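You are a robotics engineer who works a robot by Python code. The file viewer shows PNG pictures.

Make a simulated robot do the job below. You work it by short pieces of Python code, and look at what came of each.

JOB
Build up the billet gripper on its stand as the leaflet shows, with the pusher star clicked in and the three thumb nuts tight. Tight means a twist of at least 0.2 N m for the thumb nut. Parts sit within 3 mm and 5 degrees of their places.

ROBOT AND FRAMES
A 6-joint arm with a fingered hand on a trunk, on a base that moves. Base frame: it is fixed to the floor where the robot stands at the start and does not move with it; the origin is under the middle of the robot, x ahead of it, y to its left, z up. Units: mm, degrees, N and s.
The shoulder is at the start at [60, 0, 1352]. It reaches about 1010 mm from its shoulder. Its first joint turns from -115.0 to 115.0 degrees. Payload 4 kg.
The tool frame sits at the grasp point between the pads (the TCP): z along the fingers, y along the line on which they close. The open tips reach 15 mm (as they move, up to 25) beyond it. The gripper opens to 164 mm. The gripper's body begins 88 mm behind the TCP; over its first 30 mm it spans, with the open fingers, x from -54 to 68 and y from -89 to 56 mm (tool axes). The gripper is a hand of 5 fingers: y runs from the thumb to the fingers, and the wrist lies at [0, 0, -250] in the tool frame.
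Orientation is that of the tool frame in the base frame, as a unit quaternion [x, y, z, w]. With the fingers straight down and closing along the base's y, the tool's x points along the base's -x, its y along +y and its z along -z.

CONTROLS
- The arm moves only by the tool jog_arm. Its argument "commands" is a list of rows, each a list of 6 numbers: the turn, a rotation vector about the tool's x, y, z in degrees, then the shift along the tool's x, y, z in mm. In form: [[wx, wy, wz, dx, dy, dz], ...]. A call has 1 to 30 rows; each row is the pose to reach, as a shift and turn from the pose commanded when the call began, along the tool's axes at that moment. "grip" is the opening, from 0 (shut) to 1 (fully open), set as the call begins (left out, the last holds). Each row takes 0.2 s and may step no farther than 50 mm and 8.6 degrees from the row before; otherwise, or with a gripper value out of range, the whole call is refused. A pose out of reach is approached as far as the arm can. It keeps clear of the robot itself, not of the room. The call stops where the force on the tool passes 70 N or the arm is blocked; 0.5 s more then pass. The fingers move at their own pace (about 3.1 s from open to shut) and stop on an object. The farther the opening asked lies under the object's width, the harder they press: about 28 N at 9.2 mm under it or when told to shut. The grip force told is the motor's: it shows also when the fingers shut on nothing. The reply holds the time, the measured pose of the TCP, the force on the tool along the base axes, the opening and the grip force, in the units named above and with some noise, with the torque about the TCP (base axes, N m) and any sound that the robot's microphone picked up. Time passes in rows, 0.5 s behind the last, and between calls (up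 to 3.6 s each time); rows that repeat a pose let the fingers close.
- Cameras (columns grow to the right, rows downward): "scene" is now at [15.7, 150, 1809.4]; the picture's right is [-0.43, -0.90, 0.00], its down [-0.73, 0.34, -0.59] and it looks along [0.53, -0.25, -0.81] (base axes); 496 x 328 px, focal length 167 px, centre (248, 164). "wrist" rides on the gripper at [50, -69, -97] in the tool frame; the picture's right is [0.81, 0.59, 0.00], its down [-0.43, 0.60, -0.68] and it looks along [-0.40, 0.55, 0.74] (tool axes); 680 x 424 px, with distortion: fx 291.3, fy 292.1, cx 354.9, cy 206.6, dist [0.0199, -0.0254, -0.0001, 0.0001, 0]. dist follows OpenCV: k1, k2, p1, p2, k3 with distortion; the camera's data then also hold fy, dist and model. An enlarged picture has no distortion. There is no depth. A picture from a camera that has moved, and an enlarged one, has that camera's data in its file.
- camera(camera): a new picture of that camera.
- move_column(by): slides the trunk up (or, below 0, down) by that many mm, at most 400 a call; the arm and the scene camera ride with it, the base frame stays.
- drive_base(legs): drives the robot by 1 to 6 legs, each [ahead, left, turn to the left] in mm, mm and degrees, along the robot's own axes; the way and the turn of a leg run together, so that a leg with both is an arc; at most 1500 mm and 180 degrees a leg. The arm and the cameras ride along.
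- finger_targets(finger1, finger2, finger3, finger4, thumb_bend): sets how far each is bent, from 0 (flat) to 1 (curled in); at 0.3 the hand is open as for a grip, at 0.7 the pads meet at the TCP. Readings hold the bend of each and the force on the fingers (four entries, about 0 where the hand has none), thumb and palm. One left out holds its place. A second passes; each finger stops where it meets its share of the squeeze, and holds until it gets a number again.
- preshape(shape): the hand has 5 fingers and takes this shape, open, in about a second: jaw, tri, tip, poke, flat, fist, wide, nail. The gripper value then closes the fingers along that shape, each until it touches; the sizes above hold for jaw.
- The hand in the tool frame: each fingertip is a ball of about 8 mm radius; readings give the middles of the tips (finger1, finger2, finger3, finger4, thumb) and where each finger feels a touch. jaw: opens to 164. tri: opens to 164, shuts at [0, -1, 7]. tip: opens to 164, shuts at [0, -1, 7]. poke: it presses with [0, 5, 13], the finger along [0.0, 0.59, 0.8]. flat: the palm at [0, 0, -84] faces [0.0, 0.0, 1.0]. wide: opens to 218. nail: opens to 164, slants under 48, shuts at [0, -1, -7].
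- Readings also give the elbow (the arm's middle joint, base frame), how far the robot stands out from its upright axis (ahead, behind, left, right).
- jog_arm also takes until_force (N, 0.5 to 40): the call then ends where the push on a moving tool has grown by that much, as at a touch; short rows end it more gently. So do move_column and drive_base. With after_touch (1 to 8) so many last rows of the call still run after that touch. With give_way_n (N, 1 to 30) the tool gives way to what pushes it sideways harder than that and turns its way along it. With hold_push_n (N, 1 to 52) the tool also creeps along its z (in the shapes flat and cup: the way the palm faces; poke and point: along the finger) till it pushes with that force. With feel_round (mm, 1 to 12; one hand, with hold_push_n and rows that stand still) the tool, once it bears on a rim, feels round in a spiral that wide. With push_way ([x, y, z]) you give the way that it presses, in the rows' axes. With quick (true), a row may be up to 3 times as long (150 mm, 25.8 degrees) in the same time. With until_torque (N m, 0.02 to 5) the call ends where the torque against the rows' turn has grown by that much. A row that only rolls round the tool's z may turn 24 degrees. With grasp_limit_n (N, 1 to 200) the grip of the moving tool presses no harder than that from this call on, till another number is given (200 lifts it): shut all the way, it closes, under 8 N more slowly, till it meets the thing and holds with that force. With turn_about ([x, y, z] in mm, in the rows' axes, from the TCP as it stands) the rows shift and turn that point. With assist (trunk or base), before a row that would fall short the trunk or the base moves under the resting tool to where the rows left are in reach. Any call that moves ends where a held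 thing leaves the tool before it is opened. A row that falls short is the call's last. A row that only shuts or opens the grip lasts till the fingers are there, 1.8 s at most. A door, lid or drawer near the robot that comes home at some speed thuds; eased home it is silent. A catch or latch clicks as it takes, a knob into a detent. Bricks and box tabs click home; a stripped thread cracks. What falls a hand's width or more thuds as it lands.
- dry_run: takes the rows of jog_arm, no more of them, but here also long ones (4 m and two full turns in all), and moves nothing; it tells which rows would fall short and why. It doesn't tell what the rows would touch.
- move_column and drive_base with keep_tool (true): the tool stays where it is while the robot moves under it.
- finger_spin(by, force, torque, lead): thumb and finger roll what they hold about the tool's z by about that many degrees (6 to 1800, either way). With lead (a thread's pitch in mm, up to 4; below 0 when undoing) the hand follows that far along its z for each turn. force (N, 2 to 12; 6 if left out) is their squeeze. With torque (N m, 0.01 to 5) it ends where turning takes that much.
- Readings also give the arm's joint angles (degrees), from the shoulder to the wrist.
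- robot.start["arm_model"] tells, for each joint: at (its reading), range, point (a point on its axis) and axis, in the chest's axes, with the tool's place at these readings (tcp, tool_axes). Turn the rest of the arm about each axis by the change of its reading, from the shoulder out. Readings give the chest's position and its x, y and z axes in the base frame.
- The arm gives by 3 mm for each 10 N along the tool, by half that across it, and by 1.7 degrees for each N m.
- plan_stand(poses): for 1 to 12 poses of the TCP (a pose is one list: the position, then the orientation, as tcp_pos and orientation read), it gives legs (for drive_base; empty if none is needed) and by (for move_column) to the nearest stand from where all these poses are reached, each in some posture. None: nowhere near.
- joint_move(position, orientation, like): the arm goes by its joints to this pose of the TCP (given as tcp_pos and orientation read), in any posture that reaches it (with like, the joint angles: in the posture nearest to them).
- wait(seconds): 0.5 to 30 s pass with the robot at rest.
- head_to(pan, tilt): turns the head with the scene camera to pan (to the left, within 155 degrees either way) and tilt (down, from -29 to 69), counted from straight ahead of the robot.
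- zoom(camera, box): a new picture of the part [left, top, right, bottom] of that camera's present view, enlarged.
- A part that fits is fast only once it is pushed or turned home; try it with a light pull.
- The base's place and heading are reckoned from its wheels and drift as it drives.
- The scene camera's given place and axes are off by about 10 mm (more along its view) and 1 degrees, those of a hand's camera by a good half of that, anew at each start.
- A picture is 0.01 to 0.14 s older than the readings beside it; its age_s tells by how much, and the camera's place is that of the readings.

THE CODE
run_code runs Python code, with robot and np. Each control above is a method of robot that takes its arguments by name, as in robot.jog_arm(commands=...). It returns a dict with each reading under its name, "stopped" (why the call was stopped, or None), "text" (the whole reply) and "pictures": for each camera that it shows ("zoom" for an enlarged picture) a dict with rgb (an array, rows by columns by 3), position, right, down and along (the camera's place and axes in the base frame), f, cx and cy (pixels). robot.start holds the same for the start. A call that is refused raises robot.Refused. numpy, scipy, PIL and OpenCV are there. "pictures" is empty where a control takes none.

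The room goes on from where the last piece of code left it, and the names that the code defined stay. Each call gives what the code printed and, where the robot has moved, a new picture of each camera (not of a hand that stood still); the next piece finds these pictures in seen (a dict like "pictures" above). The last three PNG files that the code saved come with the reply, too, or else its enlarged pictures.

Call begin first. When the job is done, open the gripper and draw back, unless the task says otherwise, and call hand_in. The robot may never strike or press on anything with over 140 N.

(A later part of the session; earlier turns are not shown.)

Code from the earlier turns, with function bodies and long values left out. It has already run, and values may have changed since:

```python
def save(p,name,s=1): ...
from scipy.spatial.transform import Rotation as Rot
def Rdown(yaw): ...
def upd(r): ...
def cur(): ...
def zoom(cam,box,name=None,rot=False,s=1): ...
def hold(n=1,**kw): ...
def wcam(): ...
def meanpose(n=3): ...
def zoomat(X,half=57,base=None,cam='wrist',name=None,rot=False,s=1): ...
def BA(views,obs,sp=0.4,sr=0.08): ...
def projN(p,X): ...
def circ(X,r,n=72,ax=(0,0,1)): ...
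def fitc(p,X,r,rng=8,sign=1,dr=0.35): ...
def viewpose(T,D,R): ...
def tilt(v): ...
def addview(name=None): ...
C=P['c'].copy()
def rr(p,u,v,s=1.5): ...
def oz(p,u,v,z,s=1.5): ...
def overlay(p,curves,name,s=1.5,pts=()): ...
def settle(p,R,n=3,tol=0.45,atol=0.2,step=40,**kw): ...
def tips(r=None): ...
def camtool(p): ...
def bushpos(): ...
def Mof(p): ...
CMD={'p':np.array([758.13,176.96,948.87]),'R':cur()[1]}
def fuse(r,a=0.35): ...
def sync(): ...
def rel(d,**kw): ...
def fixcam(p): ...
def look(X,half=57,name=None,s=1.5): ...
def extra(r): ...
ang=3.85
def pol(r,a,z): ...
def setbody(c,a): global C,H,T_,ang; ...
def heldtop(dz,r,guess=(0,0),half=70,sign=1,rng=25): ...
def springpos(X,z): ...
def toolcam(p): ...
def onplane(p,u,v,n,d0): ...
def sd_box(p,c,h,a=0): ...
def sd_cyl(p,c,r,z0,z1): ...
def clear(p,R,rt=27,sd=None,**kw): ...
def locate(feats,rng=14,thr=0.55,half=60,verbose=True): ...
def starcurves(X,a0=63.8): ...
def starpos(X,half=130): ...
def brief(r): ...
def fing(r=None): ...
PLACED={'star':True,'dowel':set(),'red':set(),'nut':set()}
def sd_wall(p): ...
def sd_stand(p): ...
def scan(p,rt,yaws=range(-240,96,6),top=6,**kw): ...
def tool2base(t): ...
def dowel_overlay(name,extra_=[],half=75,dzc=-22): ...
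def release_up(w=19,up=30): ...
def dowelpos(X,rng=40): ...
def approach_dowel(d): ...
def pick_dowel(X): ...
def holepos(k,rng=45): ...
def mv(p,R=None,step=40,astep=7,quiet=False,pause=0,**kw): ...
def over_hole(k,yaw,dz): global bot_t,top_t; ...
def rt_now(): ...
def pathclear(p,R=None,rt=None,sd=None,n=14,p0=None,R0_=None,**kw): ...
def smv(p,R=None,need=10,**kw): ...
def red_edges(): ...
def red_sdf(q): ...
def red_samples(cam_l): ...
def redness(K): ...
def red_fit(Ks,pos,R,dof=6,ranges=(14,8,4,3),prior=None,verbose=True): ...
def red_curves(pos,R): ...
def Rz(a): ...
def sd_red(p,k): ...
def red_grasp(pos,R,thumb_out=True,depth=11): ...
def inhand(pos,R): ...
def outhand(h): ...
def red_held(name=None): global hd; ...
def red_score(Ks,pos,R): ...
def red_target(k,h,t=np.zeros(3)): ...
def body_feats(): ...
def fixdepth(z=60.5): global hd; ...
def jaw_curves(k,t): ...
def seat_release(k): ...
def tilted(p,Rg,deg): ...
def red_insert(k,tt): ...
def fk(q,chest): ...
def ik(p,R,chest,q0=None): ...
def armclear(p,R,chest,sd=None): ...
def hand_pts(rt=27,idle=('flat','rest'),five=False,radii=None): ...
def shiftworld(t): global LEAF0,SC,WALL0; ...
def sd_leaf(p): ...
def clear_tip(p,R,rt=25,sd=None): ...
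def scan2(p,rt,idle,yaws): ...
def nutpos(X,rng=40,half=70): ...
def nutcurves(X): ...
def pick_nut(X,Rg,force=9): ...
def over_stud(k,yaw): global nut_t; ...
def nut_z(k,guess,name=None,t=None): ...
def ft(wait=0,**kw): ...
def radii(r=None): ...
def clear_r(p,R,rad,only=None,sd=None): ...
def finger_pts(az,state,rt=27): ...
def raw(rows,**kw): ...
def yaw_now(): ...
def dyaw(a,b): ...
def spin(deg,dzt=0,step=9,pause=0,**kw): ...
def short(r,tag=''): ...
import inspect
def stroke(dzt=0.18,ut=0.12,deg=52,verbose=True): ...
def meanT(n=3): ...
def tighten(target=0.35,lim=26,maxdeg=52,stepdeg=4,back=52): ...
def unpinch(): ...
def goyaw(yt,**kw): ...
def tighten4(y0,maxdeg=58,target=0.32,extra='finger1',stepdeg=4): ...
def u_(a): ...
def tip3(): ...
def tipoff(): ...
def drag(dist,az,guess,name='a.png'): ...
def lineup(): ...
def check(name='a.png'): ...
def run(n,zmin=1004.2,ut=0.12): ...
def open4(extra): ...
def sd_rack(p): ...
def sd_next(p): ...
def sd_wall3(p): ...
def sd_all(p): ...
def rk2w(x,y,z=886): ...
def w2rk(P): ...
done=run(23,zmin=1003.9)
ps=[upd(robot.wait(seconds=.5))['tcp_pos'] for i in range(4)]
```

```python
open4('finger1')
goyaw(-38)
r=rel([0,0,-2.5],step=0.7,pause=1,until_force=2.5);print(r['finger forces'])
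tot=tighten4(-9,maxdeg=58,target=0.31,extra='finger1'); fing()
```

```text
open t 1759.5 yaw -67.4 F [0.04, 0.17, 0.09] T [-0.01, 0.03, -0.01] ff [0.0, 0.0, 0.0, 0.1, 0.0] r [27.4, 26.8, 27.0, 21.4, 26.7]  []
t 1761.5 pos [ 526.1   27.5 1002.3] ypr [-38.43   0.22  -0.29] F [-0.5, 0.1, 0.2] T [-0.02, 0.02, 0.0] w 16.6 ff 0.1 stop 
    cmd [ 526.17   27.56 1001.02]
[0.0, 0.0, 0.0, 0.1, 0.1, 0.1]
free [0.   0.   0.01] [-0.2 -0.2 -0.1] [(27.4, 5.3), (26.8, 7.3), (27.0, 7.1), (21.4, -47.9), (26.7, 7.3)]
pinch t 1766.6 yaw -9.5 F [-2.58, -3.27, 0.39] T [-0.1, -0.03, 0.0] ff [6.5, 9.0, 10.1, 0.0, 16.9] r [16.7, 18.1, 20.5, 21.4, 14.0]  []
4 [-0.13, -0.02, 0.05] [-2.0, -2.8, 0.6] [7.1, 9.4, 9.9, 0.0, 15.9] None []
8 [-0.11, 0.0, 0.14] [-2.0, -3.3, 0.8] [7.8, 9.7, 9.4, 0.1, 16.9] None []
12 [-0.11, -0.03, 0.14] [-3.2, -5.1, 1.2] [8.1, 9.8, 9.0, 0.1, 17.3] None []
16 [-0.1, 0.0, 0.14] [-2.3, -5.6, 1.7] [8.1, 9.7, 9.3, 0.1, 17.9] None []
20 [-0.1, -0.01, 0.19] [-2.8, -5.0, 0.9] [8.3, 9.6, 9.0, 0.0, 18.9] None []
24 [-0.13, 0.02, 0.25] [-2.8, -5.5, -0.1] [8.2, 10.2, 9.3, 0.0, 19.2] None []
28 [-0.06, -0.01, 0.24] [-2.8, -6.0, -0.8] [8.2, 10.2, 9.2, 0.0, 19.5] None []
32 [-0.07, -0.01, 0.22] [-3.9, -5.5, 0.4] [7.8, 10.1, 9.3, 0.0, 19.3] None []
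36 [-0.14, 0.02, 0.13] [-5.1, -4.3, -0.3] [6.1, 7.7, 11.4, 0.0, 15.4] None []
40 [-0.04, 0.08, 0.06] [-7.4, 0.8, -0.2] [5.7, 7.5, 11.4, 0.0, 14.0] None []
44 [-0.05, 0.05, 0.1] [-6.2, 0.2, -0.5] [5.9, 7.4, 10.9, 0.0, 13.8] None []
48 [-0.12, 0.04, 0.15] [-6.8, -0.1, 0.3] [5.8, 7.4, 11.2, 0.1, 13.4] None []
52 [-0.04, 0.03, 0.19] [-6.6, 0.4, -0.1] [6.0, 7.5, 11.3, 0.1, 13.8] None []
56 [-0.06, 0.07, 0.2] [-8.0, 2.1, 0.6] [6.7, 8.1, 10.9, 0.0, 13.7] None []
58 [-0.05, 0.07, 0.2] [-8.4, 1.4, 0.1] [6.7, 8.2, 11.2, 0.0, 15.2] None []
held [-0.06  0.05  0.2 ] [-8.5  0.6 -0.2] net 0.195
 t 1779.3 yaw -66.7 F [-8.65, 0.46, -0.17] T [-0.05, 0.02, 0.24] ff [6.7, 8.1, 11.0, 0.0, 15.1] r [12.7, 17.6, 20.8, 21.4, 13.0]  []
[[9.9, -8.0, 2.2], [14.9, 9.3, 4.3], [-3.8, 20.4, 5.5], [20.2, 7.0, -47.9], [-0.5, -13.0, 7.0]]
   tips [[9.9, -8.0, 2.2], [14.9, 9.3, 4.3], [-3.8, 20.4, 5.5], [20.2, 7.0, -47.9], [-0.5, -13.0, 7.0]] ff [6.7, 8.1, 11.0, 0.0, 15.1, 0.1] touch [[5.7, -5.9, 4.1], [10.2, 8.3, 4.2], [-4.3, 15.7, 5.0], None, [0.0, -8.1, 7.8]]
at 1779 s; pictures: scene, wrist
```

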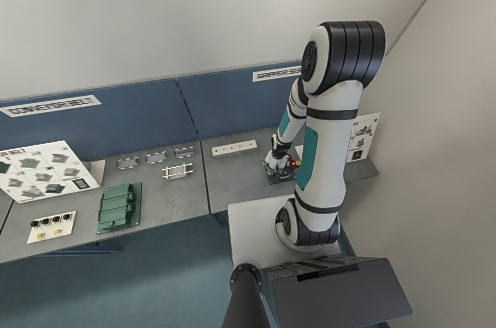

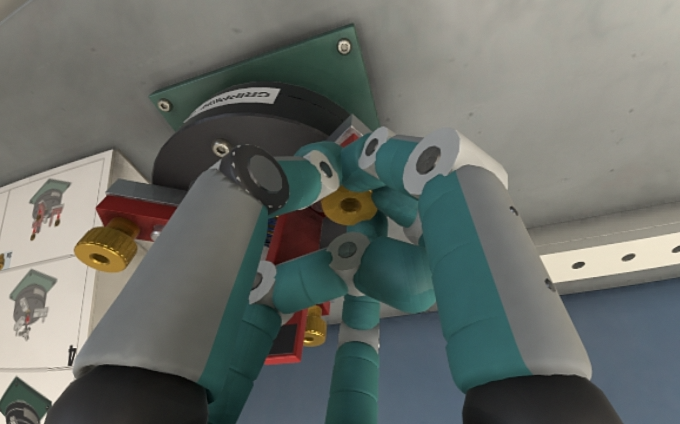

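```python
open4('finger1')
p0=CMD['p'].copy()
def tighten5(y0,y1,push=1.5,target=0.30,extra='finger1',stepdeg=3):
    mv(p0,Rdown(-38),step=3,astep=8,quiet=True)
    r=goyaw(y0,until_force=3)
    if r['stopped']: short(r,'stopped'); return
    T0,F0,r=meanT(2);print('free',T0,F0)
    ft(0,finger2=.85,finger3=.85,thumb_bend=.85,**({extra:.85} if extra else {}));r=hold(3);short(r,'pinch')
    r=raw([[0,0,0,0,push*i/3,0] for i in (1,2,3,3,3)]);short(r,'push')
    y=y0;last=0;peak=0
    while y>y1:
        s_=min(stepdeg,y-y1);y-=s_
        c=Rot.from_rotvec([0,0,s_],degrees=True).apply([0,push,0])-[0,push,0]
        r=raw([[0,0,s_/2,*(c/2)],[0,0,s_,*c],[0,0,s_,*c]])
        tz=r['ft_torque'][2]-T0[2]
        print(y,r['ft_torque'],r['force'],r['finger forces'][:5],r['stopped'],[l for l in r['text'].split('\n') if 'heard' in l])
        m=(tz+last)/2;peak=max(peak,m)
        if m>=target or r['stopped'] or np.linalg.norm(r['force'])>22: break
        last=tz
    T,F,r=meanT(4);print('held',T,F,'net',round(T[2]-T0[2],3),'peak',peak);fing()
tighten5(-6,-69)
```

```text
open t 1781.4 yaw -67.0 F [0.06, 0.01, 0.12] T [-0.01, -0.05, 0.02] ff [0.0, 0.0, 0.0, 0.0, 0.0] r [25.9, 26.0, 26.2, 21.4, 26.4]  []
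free [-0.01  0.   -0.02] [-0.1 -0.2 -0.1]
pinch t 1786.4 yaw -6.5 F [-2.9, -3.91, 0.25] T [-0.02, -0.06, -0.03] ff [6.3, 9.7, 11.2, 0.0, 19.5] r [15.5, 19.5, 20.7, 21.4, 14.8]  []
push t 1787.5 yaw -6.5 F [-2.38, -7.01, 0.27] T [-0.08, -0.02, 0.0] ff [6.6, 8.7, 10.6, 0.0, 20.8] r [16.2, 19.5, 20.2, 21.4, 14.8]  []
-9 [-0.06, -0.06, 0.04] [-3.2, -6.3, -0.1] [7.1, 9.3, 11.3, 0.1, 19.8] None []
-12 [-0.06, -0.05, 0.03] [-2.9, -5.5, -0.6] [7.2, 9.6, 10.8, 0.0, 19.4] None []
-15 [-0.08, -0.05, 0.08] [-2.9, -8.8, 0.5] [7.4, 8.4, 10.0, 0.0, 20.0] None []
-18 [-0.09, -0.04, 0.06] [-4.3, -7.9, -0.8] [7.8, 8.9, 9.3, 0.0, 20.0] None []
-21 [-0.08, -0.01, 0.09] [-3.8, -8.3, -0.9] [7.8, 9.0, 8.7, 0.1, 20.3] None []
-24 [-0.08, -0.02, 0.12] [-4.1, -9.0, 0.3] [7.9, 9.5, 8.6, 0.0, 20.3] None []
-27 [-0.07, -0.01, 0.18] [-5.6, -10.4, 0.6] [7.9, 9.6, 8.5, 0.0, 20.9] None []
-30 [-0.06, 0.03, 0.2] [-4.2, -7.8, 0.7] [7.9, 9.8, 8.6, 0.0, 20.9] None []
-33 [-0.09, -0.03, 0.23] [-4.5, -9.1, -0.4] [8.3, 10.1, 8.9, 0.0, 21.9] None []
-36 [-0.11, 0.01, 0.23] [-5.7, -9.8, -0.4] [8.0, 9.6, 8.7, 0.0, 22.4] None []
-39 [-0.14, 0.01, 0.25] [-5.7, -10.8, 0.2] [8.7, 9.7, 8.5, 0.0, 23.5] None []
-42 [-0.12, -0.04, 0.26] [-5.7, -11.1, -1.1] [8.5, 9.8, 9.1, 0.1, 23.8] None []
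-45 [-0.1, -0.01, 0.22] [-9.1, -9.9, -0.4] [8.3, 8.4, 11.1, 0.0, 23.3] None []
-48 [-0.03, 0.02, 0.04] [-9.3, -1.5, 0.1] [6.2, 7.0, 12.2, 0.0, 18.5] None []
-51 [-0.02, -0.01, 0.08] [-9.8, -0.1, 0.5] [6.0, 7.4, 12.2, 0.1, 18.3] None []
-54 [-0.05, 0.03, 0.12] [-9.6, -0.8, 0.4] [6.1, 7.4, 11.7, 0.0, 18.3] None []
-57 [-0.04, -0.01, 0.12] [-12.0, 2.5, 0.6] [6.8, 8.4, 11.2, 0.0, 18.1] None []
-60 [-0.01, 0.02, 0.12] [-10.9, 0.9, -0.1] [6.1, 7.7, 11.1, 0.1, 17.0] None []
-63 [-0.07, 0.02, 0.18] [-11.9, 0.4, 0.2] [6.3, 7.7, 11.3, 0.1, 17.6] None []
-66 [-0.07, 0.04, 0.26] [-11.9, 1.2, -0.3] [6.6, 7.7, 11.6, 0.0, 18.4] None []
-69 [-0.06, 0.04, 0.22] [-11.0, 0.1, -0.4] [6.8, 7.9, 11.7, 0.0, 18.7] None []
held [-0.06  0.03  0.24] [-11.7   0.5  -0.2] net 0.26 peak 0.275
   tips [[9.7, -7.0, 0.1], [13.8, 7.6, 1.5], [-3.1, 21.6, 3.4], [20.2, 7.0, -47.9], [0.1, -11.6, 4.8]] ff [6.8, 8.0, 11.8, 0.1, 18.7, 0.0] touch [[6.5, -4.8, 3.0], [8.6, 7.7, 1.6], [-3.5, 16.8, 3.5], None, [-0.3, -7.1, 5.5]]
at 1806 s; pictures: scene, wrist
```

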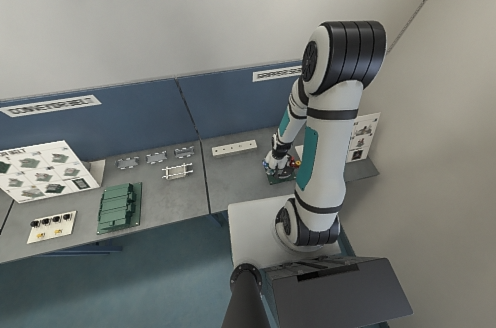

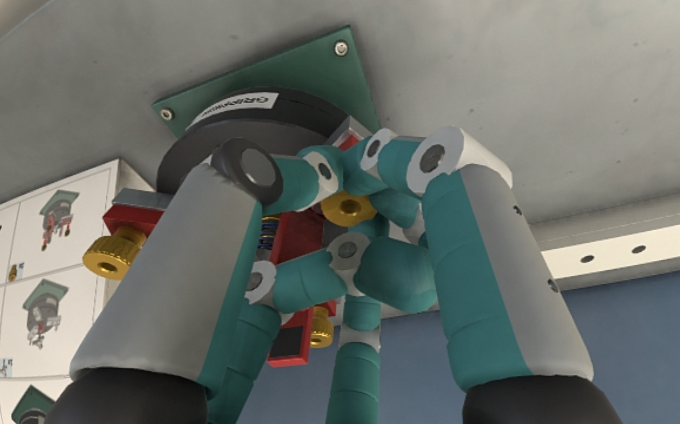

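```python
def nut_torque(r):
    tp=np.array([t_ for t_ in r['touch'] if t_ is not None])[:,:2]
    from scipy.optimize import least_squares
    c=least_squares(lambda c:np.linalg.norm(tp-c,axis=1)-12.5,[0,0]).x
    rb=cur()[1].apply([*c,0]);F=np.array(r.get('mean force',r['force']))
    return r['ft_torque'][2]-(rb[0]*F[1]-rb[1]*F[0])/1000,c.round(1)
best=0
for i in range(8):
    r=raw([[0,0,0,0.7,0,0]]*3)
    tq,c=nut_torque(r)
    print(i,r['ft_torque'],r.get('mean force'),r['finger forces'][:5],round(tq,3),c,r['tcp_pos'])
    if tq>0.32 or np.linalg.norm(r['force'])>22 or tq<best-0.08: break
    best=max(best,tq)
tqs=[nut_torque(upd(robot.wait(seconds=.5)))[0] for i in range(6)];print(np.round(tqs,3),np.mean(tqs))
```

```text
0 [-0.06, 0.04, 0.23] [-11.78, 0.73, -0.07] [6.7, 8.1, 11.8, 0.1, 18.7] 0.237 [-2.7  4.4] [521.7, 28.3, 1000.2]
1 [-0.03, 0.03, 0.22] [-11.77, -0.25, 0.31] [7.2, 8.1, 11.9, 0.0, 19.5] 0.243 [-3.6  4.1] [521.6, 28.4, 1000.0]
2 [-0.08, 0.04, 0.18] [-10.28, -0.17, 0.17] [6.8, 7.5, 12.0, 0.0, 19.1] 0.193 [-2.9  4.4] [521.6, 28.5, 1000.2]
3 [-0.06, 0.03, 0.18] [-10.83, -2.73, -0.02] [6.6, 6.9, 11.7, 0.0, 20.2] 0.212 [-3.4  4.4] [520.8, 31.0, 1002.1]
4 [-0.04, 0.02, 0.18] [-10.42, -3.19, 0.16] [6.5, 6.8, 11.7, 0.0, 20.6] 0.226 [-4.5  3.6] [520.8, 31.2, 1002.2]
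5 [-0.11, 0.05, 0.18] [-10.72, -4.83, 0.19] [6.4, 6.4, 12.1, 0.1, 22.4] 0.223 [-3.5  3.6] [521.0, 29.8, 1001.8]
6 [-0.1, 0.01, 0.16] [-8.23, -4.66, 0.61] [6.1, 6.4, 12.4, 0.0, 20.6] 0.206 [-4.3  4. ] [520.6, 30.0, 1001.9]
7 [-0.07, 0.03, 0.13] [-8.9, -6.13, -0.26] [6.2, 6.1, 12.3, 0.0, 22.2] 0.188 [-4.6  3.5] [519.5, 31.0, 1001.5]
[0.2  0.2  0.23 0.2  0.2  0.22] 0.2062447490458393
at 1814 s; pictures: scene, wrist
```

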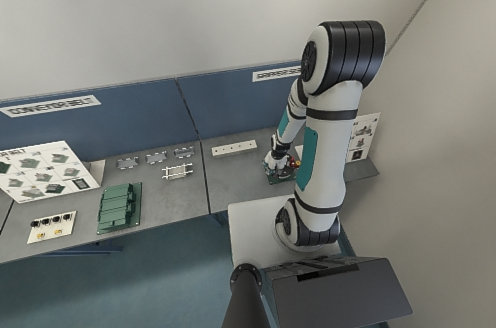

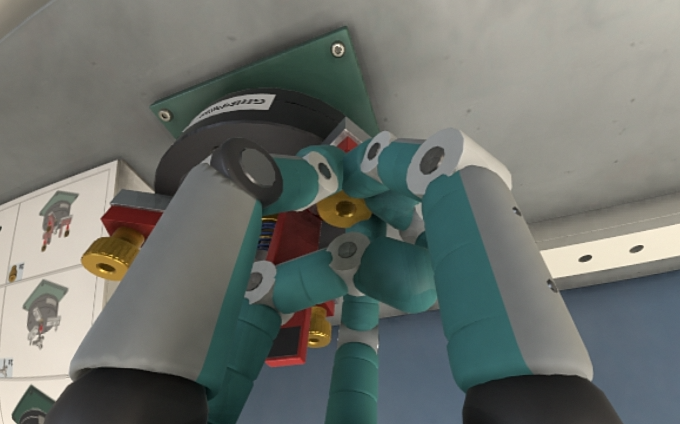

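```python
open4('finger1')
ft(0,finger1=.45); r=hold(2)
mv(p0,Rdown(-38),step=1.5,astep=8,pause=1,until_force=4)
Xn,s,K=nutpos(np.array([*p0[:2],999.5]),30);print(Xn,CMD['p'],s);overlay(K,nutcurves(Xn),'a.png')
tighten5(-6,-70,push=0.0,extra=None)
```

```text
open t 1816.1 yaw -69.4 F [0.26, -0.14, -0.03] T [-0.02, -0.03, 0.02] ff [0.0, 0.1, 0.0, 0.0, 0.0] r [26.0, 26.2, 27.4, 21.4, 26.4]  []
t 1819.1 pos [ 526.3   27.3 1002.7] ypr [-38.54   0.18   0.18] F [0.4, -0.5, 0.3] T [0.0, 0.0, 0.0] w 41.9 ff 0.0 stop 
    cmd [ 526.23   27.43 1001.82]
[527.06  27.36 999.5 ] [ 526.23   27.43 1001.82] 2.05
free [0.01 0.02 0.  ] [-0.1 -0.2 -0.1]
pinch t 1823.3 yaw -5.8 F [-0.77, -3.26, -0.04] T [-0.09, 0.02, 0.02] ff [0.0, 9.1, 10.1, 0.0, 20.4] r [58.9, 19.5, 19.5, 21.4, 16.5]  []
push t 1824.4 yaw -5.8 F [-0.85, -3.58, -0.27] T [-0.06, -0.02, 0.01] ff [0.0, 9.0, 10.1, 0.1, 20.3] r [58.9, 19.5, 19.5, 21.4, 16.5]  []
-9 [-0.07, 0.01, 0.01] [-0.2, -2.7, 0.0] [0.1, 8.4, 10.7, 0.1, 19.3] None []
-12 [-0.1, 0.05, 0.03] [-0.1, -2.5, 0.8] [0.1, 8.6, 9.8, 0.0, 17.9] None []
-15 [-0.07, -0.01, 0.05] [-0.8, -2.9, 0.6] [0.1, 9.2, 9.8, 0.0, 18.2] None []
-18 [-0.09, 0.04, 0.08] [0.4, -3.5, 0.5] [0.1, 9.6, 8.6, 0.1, 18.0] None []
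-21 [-0.13, 0.03, 0.1] [1.5, -5.7, -0.8] [0.0, 7.9, 8.5, 0.0, 18.7] None []
-24 [-0.1, -0.01, 0.1] [1.6, -3.6, -0.1] [0.0, 8.1, 8.5, 0.0, 17.2] None []
-27 [-0.09, -0.02, 0.15] [0.8, -4.8, -0.4] [0.0, 9.1, 8.0, 0.0, 17.8] None []
-30 [-0.09, 0.01, 0.15] [0.9, -3.1, -1.1] [0.1, 9.5, 8.0, 0.0, 17.8] None []
-33 [-0.09, 0.04, 0.17] [0.8, -5.1, -0.1] [0.0, 9.0, 8.1, 0.0, 19.3] None []
-36 [-0.1, 0.0, 0.16] [0.0, -4.7, 0.2] [0.0, 9.6, 8.1, 0.0, 19.8] None []
-39 [-0.12, 0.01, 0.19] [0.2, -4.3, -0.4] [0.0, 10.2, 8.8, 0.1, 20.1] None []
-42 [-0.09, -0.01, 0.23] [-0.6, -6.4, -0.3] [0.0, 10.2, 8.3, 0.0, 21.4] None []
-45 [-0.09, 0.01, 0.25] [-0.1, -4.8, -0.1] [0.0, 11.4, 8.6, 0.1, 21.0] None []
-48 [-0.13, 0.0, 0.3] [-1.8, -9.4, 0.3] [0.1, 10.8, 8.6, 0.0, 24.2] None []
-51 [-0.13, 0.01, 0.31] [-1.6, -9.2, -0.4] [0.1, 10.0, 8.5, 0.0, 24.0] None []
held [-0.12  0.    0.26] [-1.3 -9.4 -0. ] net 0.26 peak 0.305
   tips [[55.9, -18.4, 6.8], [18.3, 10.0, 4.6], [-5.0, 17.0, 2.7], [20.2, 7.0, -47.9], [-0.4, -15.1, 6.1]] ff [0.0, 10.0, 8.6, 0.0, 23.9, 0.0] touch [None, [13.0, 7.9, 4.3], [-3.7, 12.1, 2.9], None, [1.7, -10.4, 6.0]]
at 1838 s; pictures: scene, wrist, a.png
```

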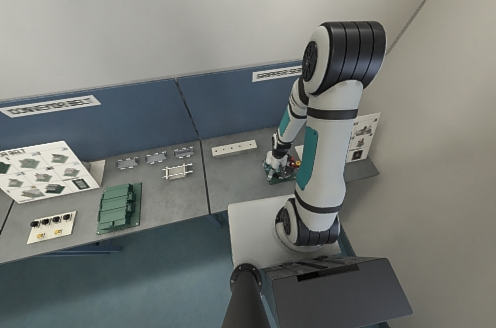

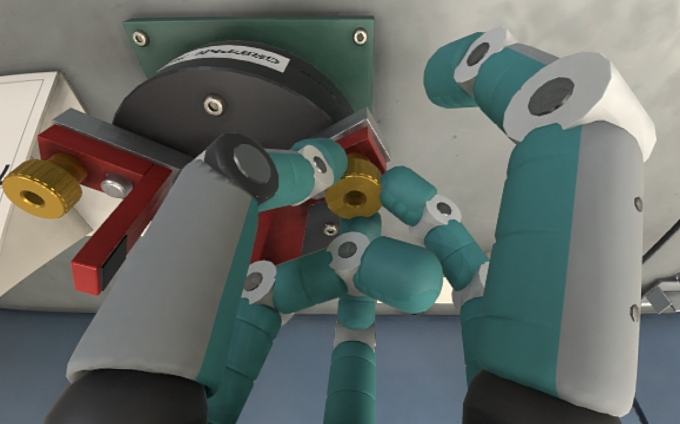

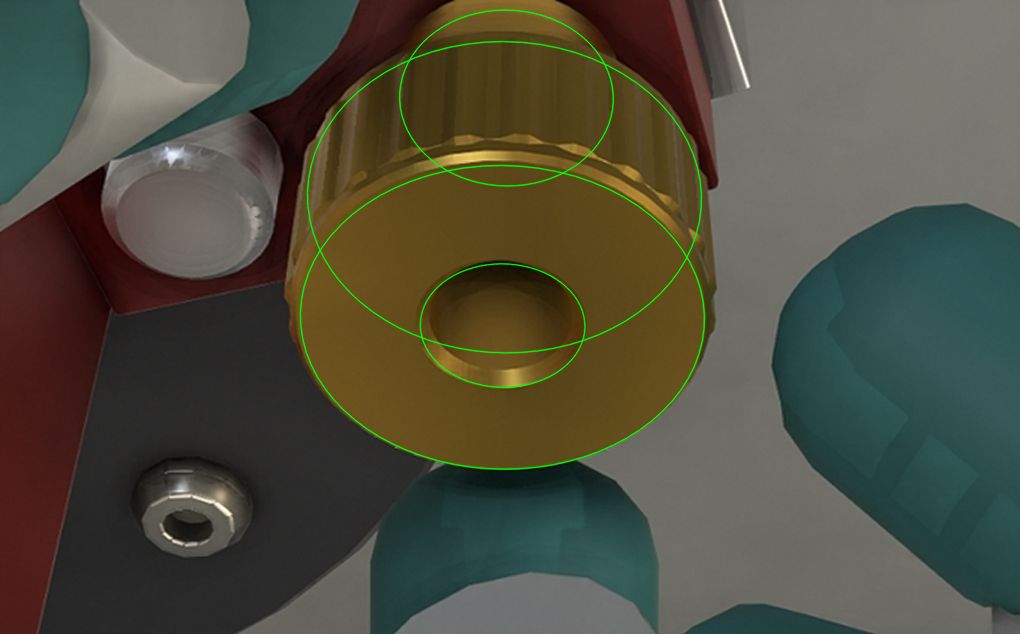

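```python
last=0
for i in range(6):
    r=raw([[0,0,1.5,0,0,0],[0,0,3,0,0,0],[0,0,3,0,0,0]])
    tq,c=nut_torque(r)
    print(round(yaw_now(),1),r['ft_torque'],r.get('mean force'),r['finger forces'][:5],round(tq,3),c,[l for l in r['text'].split('\n') if 'heard' in l])
    if (tq+last)/2>0.32 or np.linalg.norm(r['force'])>22 or tq<0.18: break
    last=tq
tqs=[nut_torque(upd(robot.wait(seconds=.5)))[0] for i in range(6)];print(np.round(tqs,3),np.mean(tqs))
```

```text
-53.1 [-0.09, 0.03, 0.29] None [0.0, 11.0, 9.1, 0.1, 23.0] 0.284 [2.6 1.2] []
-56.5 [-0.13, 0.04, 0.34] None [0.0, 11.0, 9.2, 0.0, 24.3] 0.335 [1.9 0.6] []
-59.3 [-0.15, 0.01, 0.37] None [0.1, 10.6, 9.7, 0.0, 25.9] 0.363 [2.4 1.3] []
[0.37 0.39 0.33 0.34 0.35 0.35] 0.354583454723771
at 1843 s; pictures: scene, wrist
```

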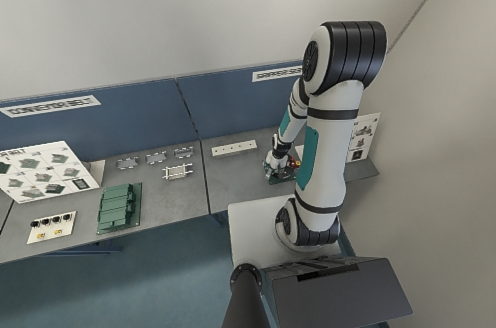

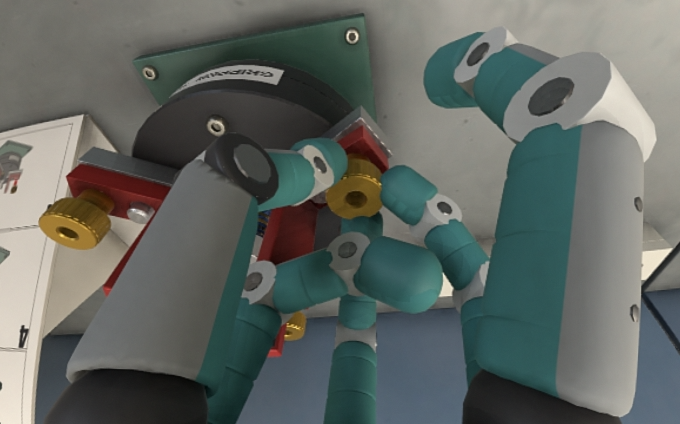

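```python
unpinch()
goyaw(-38)
ft(0,finger2=.59,finger3=.59,thumb_bend=.59); r=hold(2)
mv(CMD['p']+[0,0,85],step=8,until_force=5)
PLACED['nut'].add('B')
hold(1,grasp_limit_n=200)
ft(0,finger1=.5,finger2=.5,finger3=.5,thumb_bend=.5); r=ft(1.5,finger4=.5); print(radii(r))
smv([640,-20,1130],Rdown(-50),step=20,quiet=True)
r=ft(1.0,finger1=.3,finger2=.3,finger3=.3,finger4=.3,thumb_bend=.3)
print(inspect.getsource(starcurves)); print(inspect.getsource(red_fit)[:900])
K=look(C+[0,0,35],150,name='a.png')
```

```text
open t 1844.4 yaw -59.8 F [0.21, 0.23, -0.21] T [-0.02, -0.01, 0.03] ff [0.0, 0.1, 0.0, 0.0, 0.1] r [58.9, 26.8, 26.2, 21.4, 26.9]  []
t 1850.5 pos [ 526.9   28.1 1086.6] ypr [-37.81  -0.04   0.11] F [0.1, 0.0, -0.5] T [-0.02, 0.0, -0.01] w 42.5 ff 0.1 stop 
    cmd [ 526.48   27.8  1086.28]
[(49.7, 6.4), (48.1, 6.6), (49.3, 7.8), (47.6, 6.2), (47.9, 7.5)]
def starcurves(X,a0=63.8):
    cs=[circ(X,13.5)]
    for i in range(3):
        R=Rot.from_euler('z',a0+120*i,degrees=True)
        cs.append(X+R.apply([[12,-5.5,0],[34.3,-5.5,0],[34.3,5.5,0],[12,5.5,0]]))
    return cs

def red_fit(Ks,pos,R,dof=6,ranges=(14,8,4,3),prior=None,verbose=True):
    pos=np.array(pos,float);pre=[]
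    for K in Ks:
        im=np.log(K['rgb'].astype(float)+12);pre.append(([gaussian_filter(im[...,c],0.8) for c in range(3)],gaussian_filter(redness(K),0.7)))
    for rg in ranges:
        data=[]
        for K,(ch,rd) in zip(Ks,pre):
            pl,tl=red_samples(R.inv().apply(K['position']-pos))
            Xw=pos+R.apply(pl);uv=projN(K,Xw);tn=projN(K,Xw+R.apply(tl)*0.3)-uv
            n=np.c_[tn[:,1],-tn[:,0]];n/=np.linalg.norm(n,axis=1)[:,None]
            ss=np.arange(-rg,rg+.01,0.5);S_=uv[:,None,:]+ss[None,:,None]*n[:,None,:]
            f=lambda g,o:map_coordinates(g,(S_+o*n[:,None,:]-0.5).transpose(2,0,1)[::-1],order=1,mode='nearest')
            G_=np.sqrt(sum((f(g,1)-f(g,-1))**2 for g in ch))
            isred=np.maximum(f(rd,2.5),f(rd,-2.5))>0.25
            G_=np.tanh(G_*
at 1859 s; pictures: scene, wrist, a.png
```

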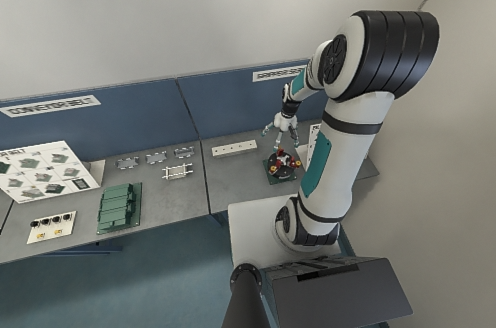

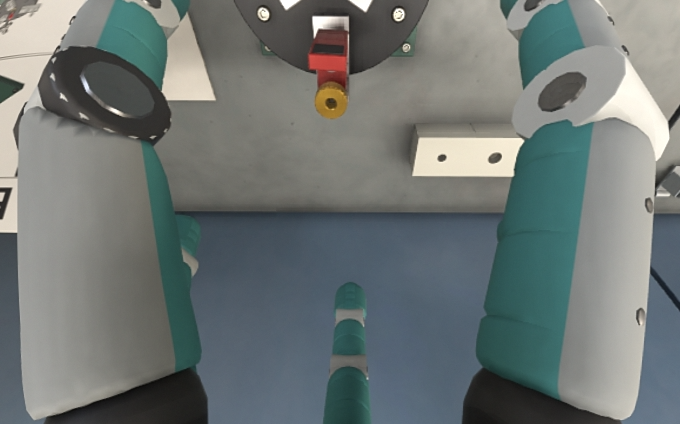

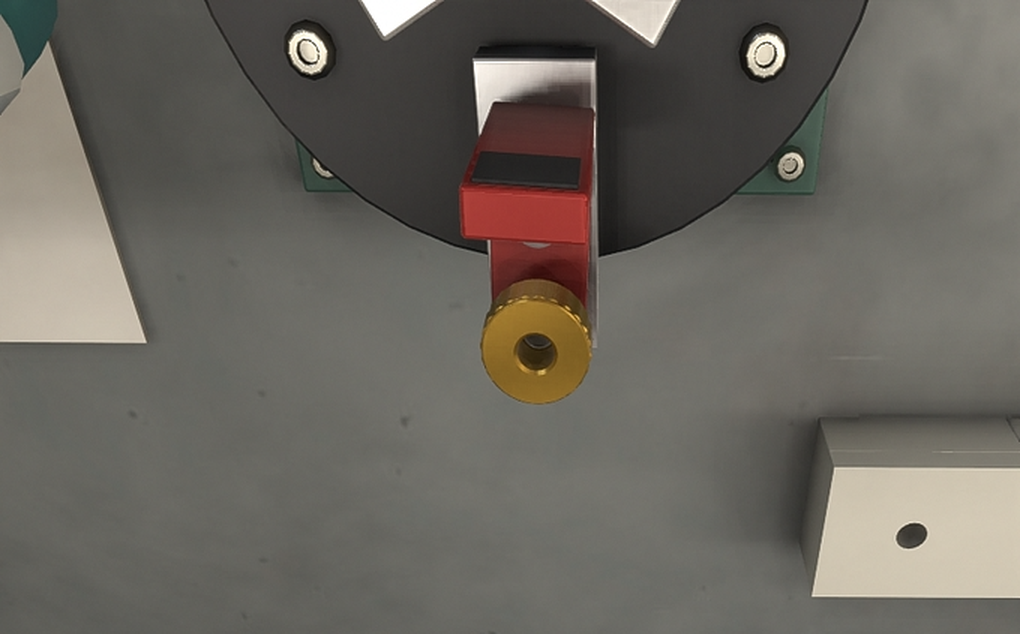

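```python
smv([545,-42,1095],Rdown(-50),step=15,pause=2)
K0=look(C+[0,0,35],190)
overlay(K0,starcurves(C+[0,0,48]),'a.png')
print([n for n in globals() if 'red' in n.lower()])
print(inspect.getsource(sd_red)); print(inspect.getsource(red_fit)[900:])
```

```text
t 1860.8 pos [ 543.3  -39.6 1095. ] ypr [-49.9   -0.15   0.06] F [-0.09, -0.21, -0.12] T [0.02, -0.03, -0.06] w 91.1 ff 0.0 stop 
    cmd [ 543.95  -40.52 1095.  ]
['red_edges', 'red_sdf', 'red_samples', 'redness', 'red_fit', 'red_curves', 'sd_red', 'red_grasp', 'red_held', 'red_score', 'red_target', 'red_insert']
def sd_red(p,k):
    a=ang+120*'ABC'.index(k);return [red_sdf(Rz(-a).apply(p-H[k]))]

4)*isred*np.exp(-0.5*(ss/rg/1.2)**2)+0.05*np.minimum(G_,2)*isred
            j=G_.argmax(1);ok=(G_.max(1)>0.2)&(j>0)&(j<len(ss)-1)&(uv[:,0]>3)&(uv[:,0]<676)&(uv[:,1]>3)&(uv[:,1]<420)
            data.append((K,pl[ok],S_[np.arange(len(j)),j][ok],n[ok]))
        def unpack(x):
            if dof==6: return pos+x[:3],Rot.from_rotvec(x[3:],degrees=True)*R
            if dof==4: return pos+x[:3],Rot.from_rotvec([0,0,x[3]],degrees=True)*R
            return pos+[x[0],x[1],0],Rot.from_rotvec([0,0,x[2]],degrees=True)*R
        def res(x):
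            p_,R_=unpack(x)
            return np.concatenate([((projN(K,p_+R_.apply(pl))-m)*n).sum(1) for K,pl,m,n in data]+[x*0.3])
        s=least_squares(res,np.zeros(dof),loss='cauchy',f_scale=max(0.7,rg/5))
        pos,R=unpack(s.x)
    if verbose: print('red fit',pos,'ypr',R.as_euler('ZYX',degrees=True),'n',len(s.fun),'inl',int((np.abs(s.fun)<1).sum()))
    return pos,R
at 1861 s; pictures: scene, wrist, a.png
```

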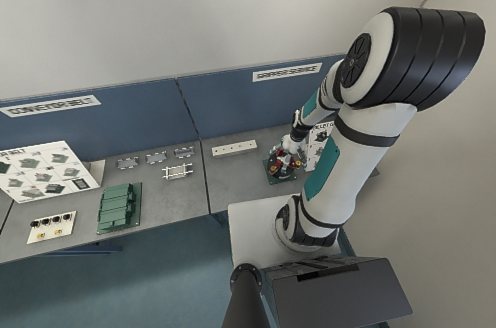

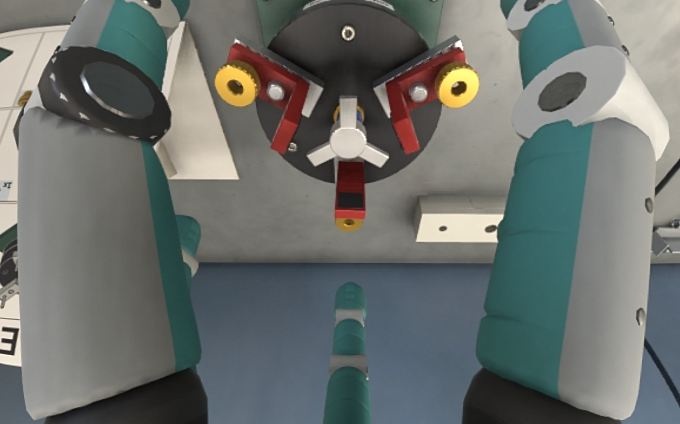

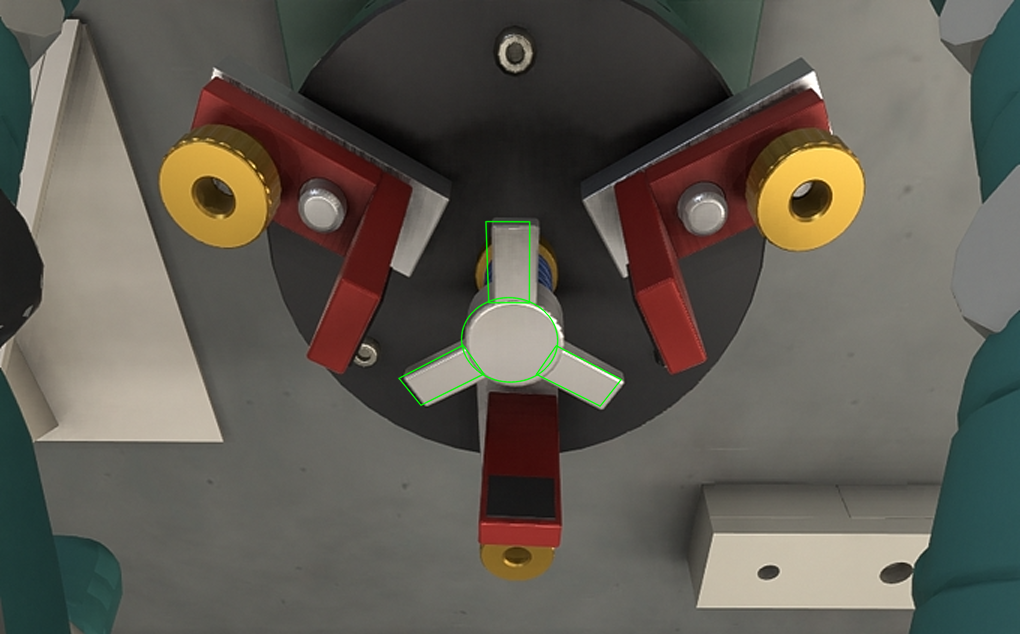

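```python
ims=[]
for i,k in enumerate('ABC'):
    a=ang+120*i
    K=look(H[k]+[0,0,28],75)
    pos,R=red_fit([K],H[k],Rz(a),dof=4,ranges=(12,8,4,3))
    print(k,'offset',(pos-H[k]).round(1),'yaw err',round(((R.as_euler('ZYX',degrees=True)[0]-a+180)%360)-180,1))
    st=pos+R.apply([23,0,0]);Xs=np.array([*st[:2],990.4])
    try: nut_z(k,1000.3)
    except Exception as e: print(e)
    overlay(K,red_curves(pos,R),f'{"abc"[i]}.png')
```

```text
red fit [634.3  -37.57 964.2 ] ypr [0.95 0.   0.  ] n 66 inl 61
A offset [ 1.3  0.5 -0.2] yaw err -2.9
nut top z 1001.6 lateral [-0.11  2.24] 2.35
red fit [539.18   8.56 965.49] ypr [120.88   0.     0.  ] n 255 inl 213
B offset [-0.2  0.7  1.1] yaw err -3.0
nut top z 1001.4 lateral [-0.32  0.3 ] 2.58
red fit [546.4  -95.76 963.98] ypr [-116.63    0.      0.  ] n 253 inl 228
C offset [ 0.   0.4 -0.4] yaw err -0.5
nut top z 1001.3 lateral [0.68 0.76] 2.54
at 1861 s; pictures: a.png, b.png, c.png
```

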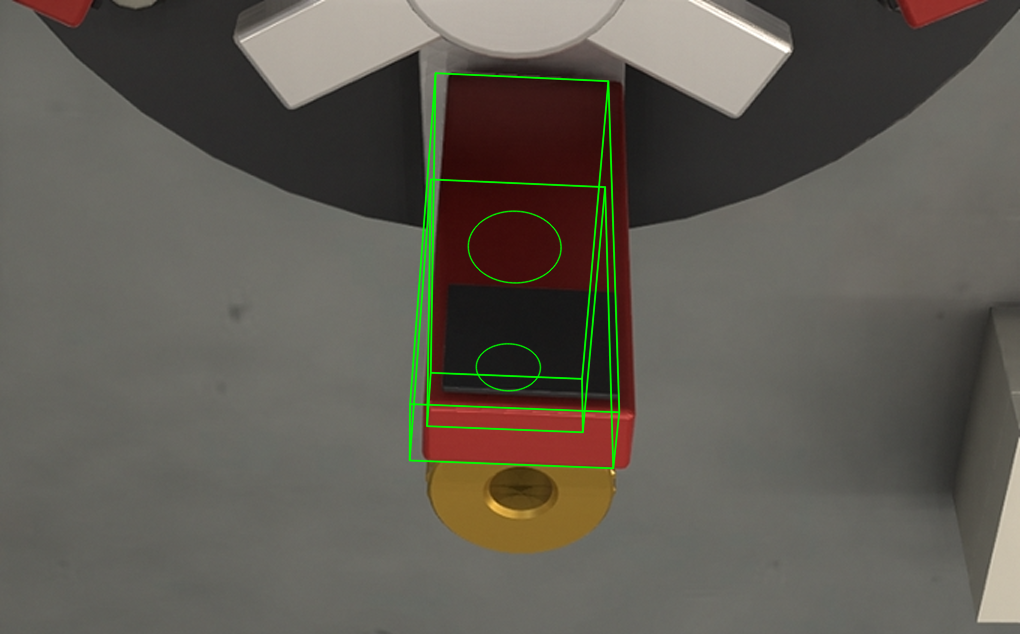

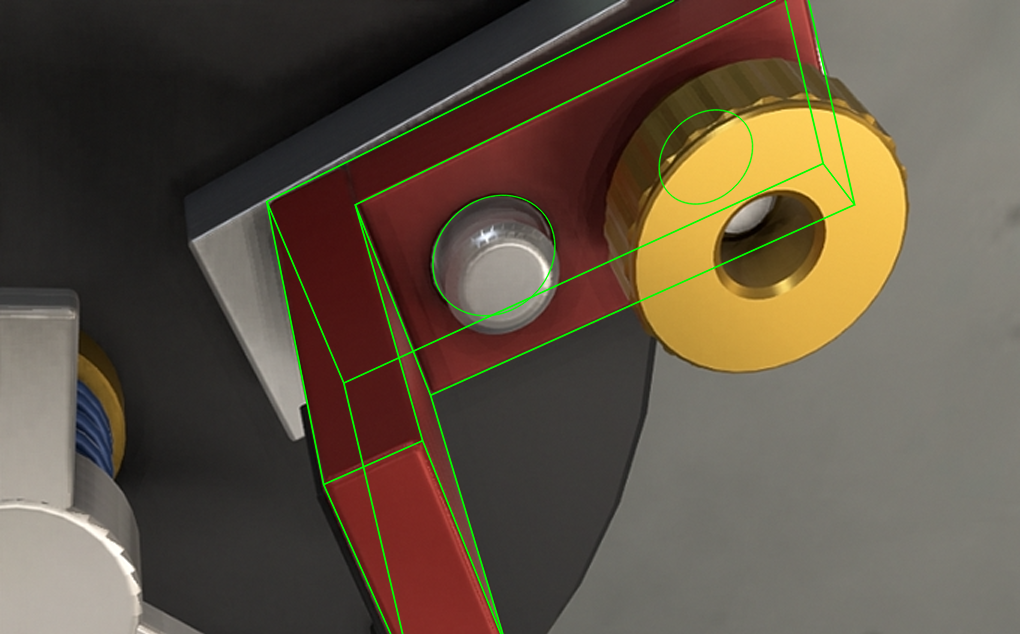

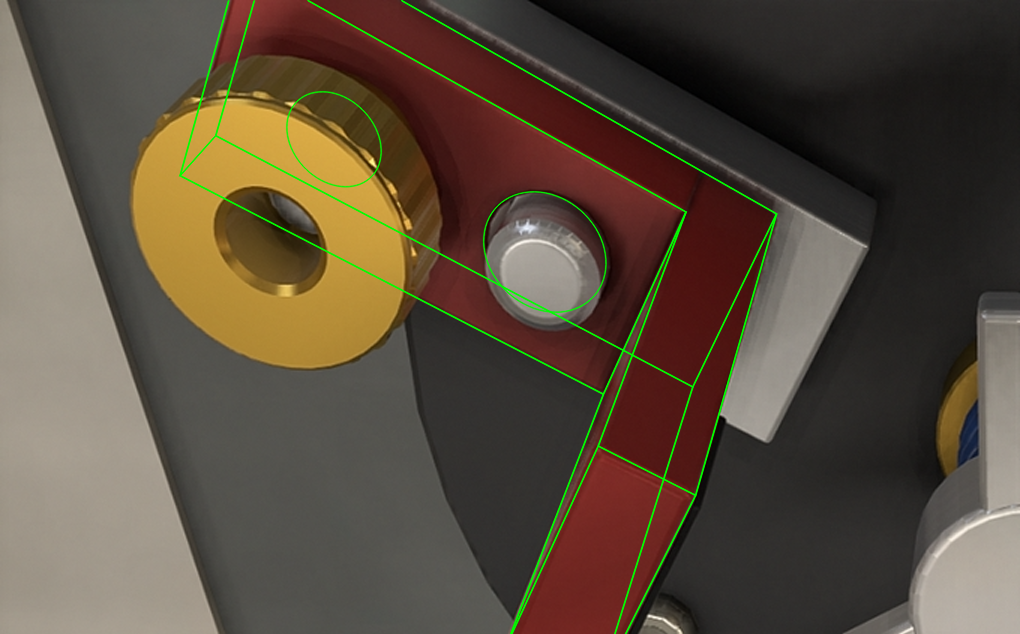

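```python
smv([600,60,1110],Rdown(-90),step=20,quiet=True)
ft(0.5,finger1=.3,finger2=.4,finger3=.66,finger4=.4,thumb_bend=.3)
smv([610,200,1090],Rdown(-150),step=20,quiet=True)
Rv=Rot.from_rotvec(u_(264+90)*-22,degrees=True)*Rdown(-150)
print(Rv.apply([0,0,1]),pathclear([600,150,965],Rv))
if Rv.apply([0,0,1])[1]>0: Rv=Rot.from_rotvec(u_(264+90)*22,degrees=True)*Rdown(-150)
print(Rv.apply([0,0,1]),pathclear([600,150,965],Rv))
smv([600,150,965],Rv,step=12,astep=4,pause=2,need=20)
K=look(C+[0,0,35],150,name='a.png')
K=look(T_['B']+[8,-8,-8],60,name='b.png')
z=zoom('scene',[295,105,390,175],name='c.png',s=2)
```

```text
[-0.04 -0.37 -0.93] (64.0, 'f1', 1.0)
[-0.04 -0.37 -0.93] (64.0, 'f1', 1.0)
t 1869.9 pos [599.  152.1 966. ] ypr [-149.85    2.13  -21.47] F [0.48, -0.15, -0.14] T [-0.02, 0.01, 0.01] w 92.2 ff 0.0 stop 
    cmd [599.25 151.57 965.75]
at 1870 s; pictures: scene, wrist, a.png, b.png, c.png
```

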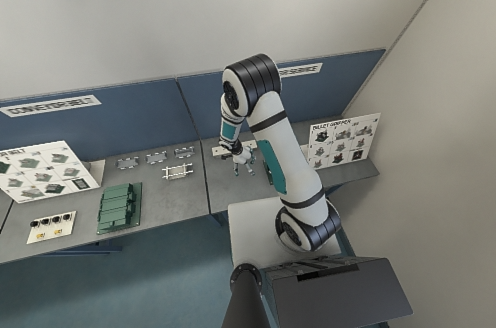

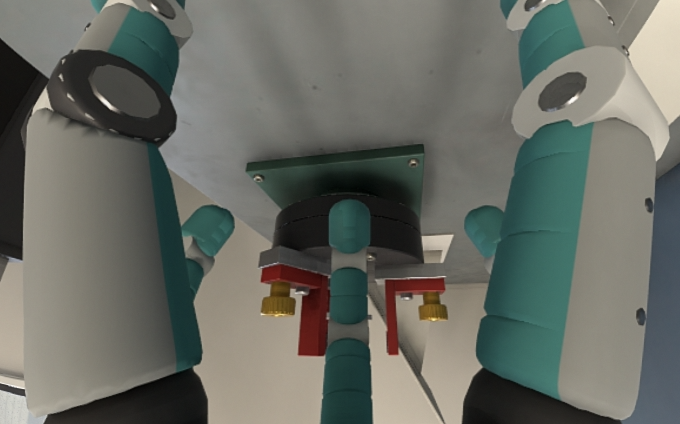

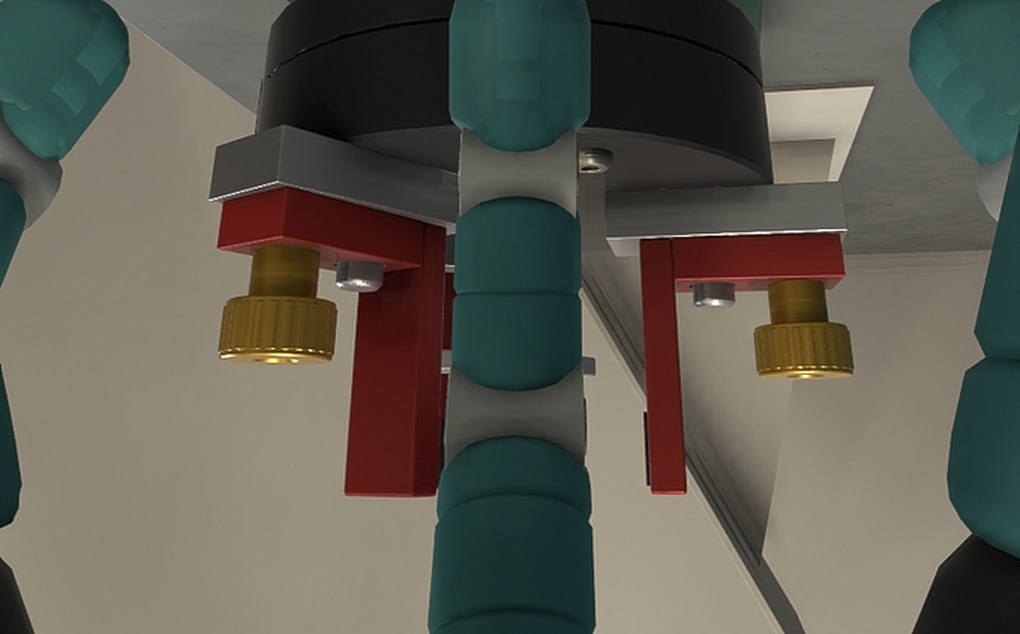

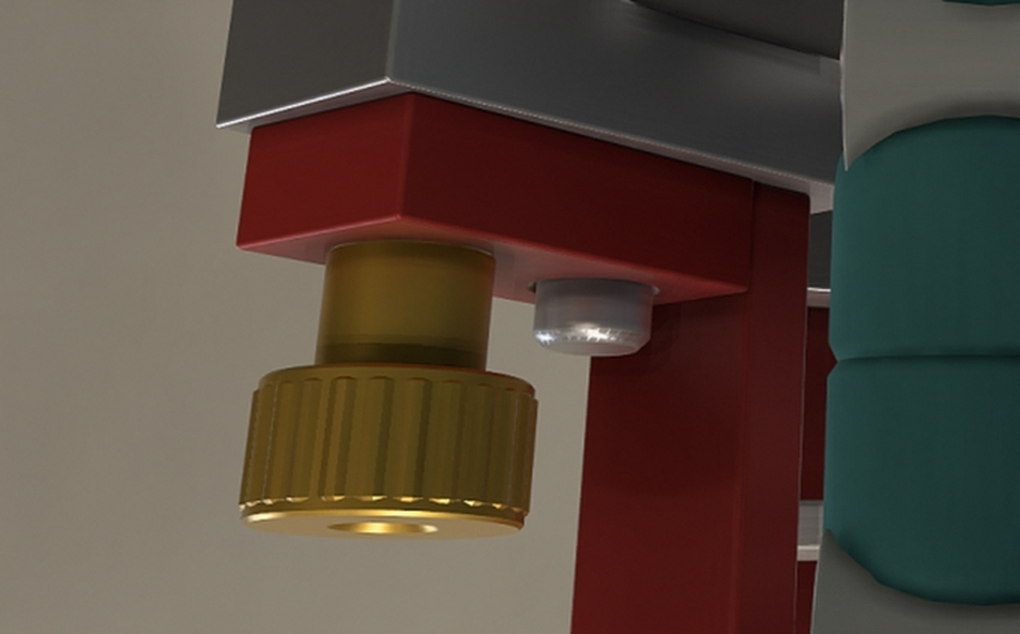

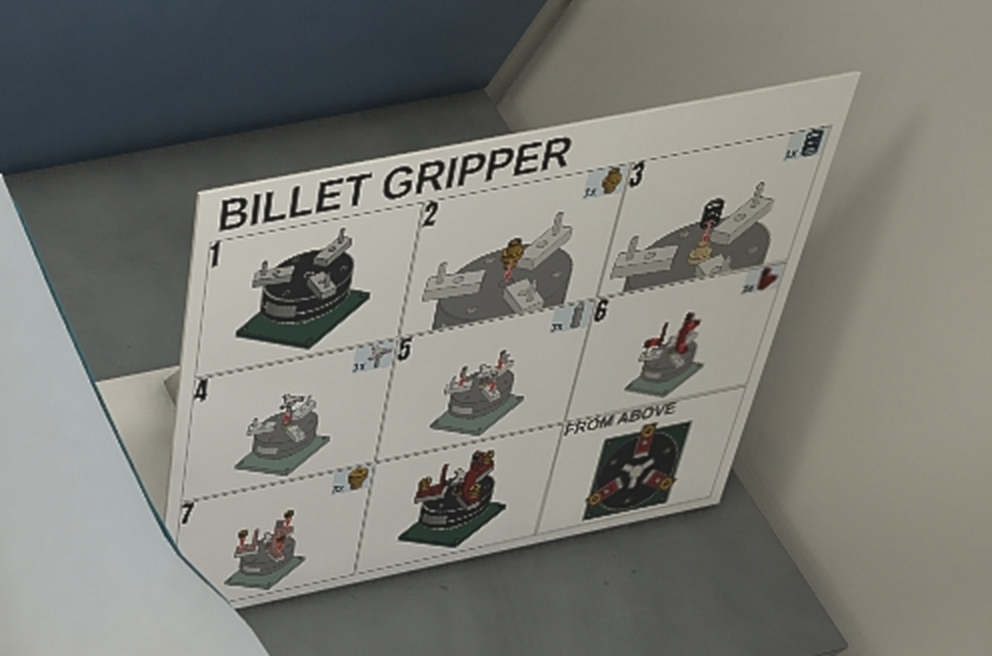

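```python
smv([655,140,975],Rv,step=10,pause=2,need=20)
K=look(C+[0,0,35],130);save(K['rgb'][::-1,::-1].copy(),'a.png',1.5)
smv([500,160,975],Rv,step=10,pause=2,need=20)
K=look(C+[0,0,35],130);save(K['rgb'][::-1,::-1].copy(),'b.png',1.5)
```

```text
t 1871.6 pos [654.  140.8 972.3] ypr [-149.47    2.19  -21.87] F [0.94, -0.37, -0.54] T [0.02, 0.03, -0.01] w 92.2 ff 0.1 stop 
    cmd [654.56 140.35 973.83]
t 1875.3 pos [501.3 159.6 973.8] ypr [-149.47    2.19  -21.87] F [-0.52, -0.05, 0.01] T [0.04, 0.01, 0.0] w 92.2 ff 0.0 stop 
    cmd [500.98 159.7  974.1 ]
at 1875 s; pictures: scene, wrist, a.png, b.png
```

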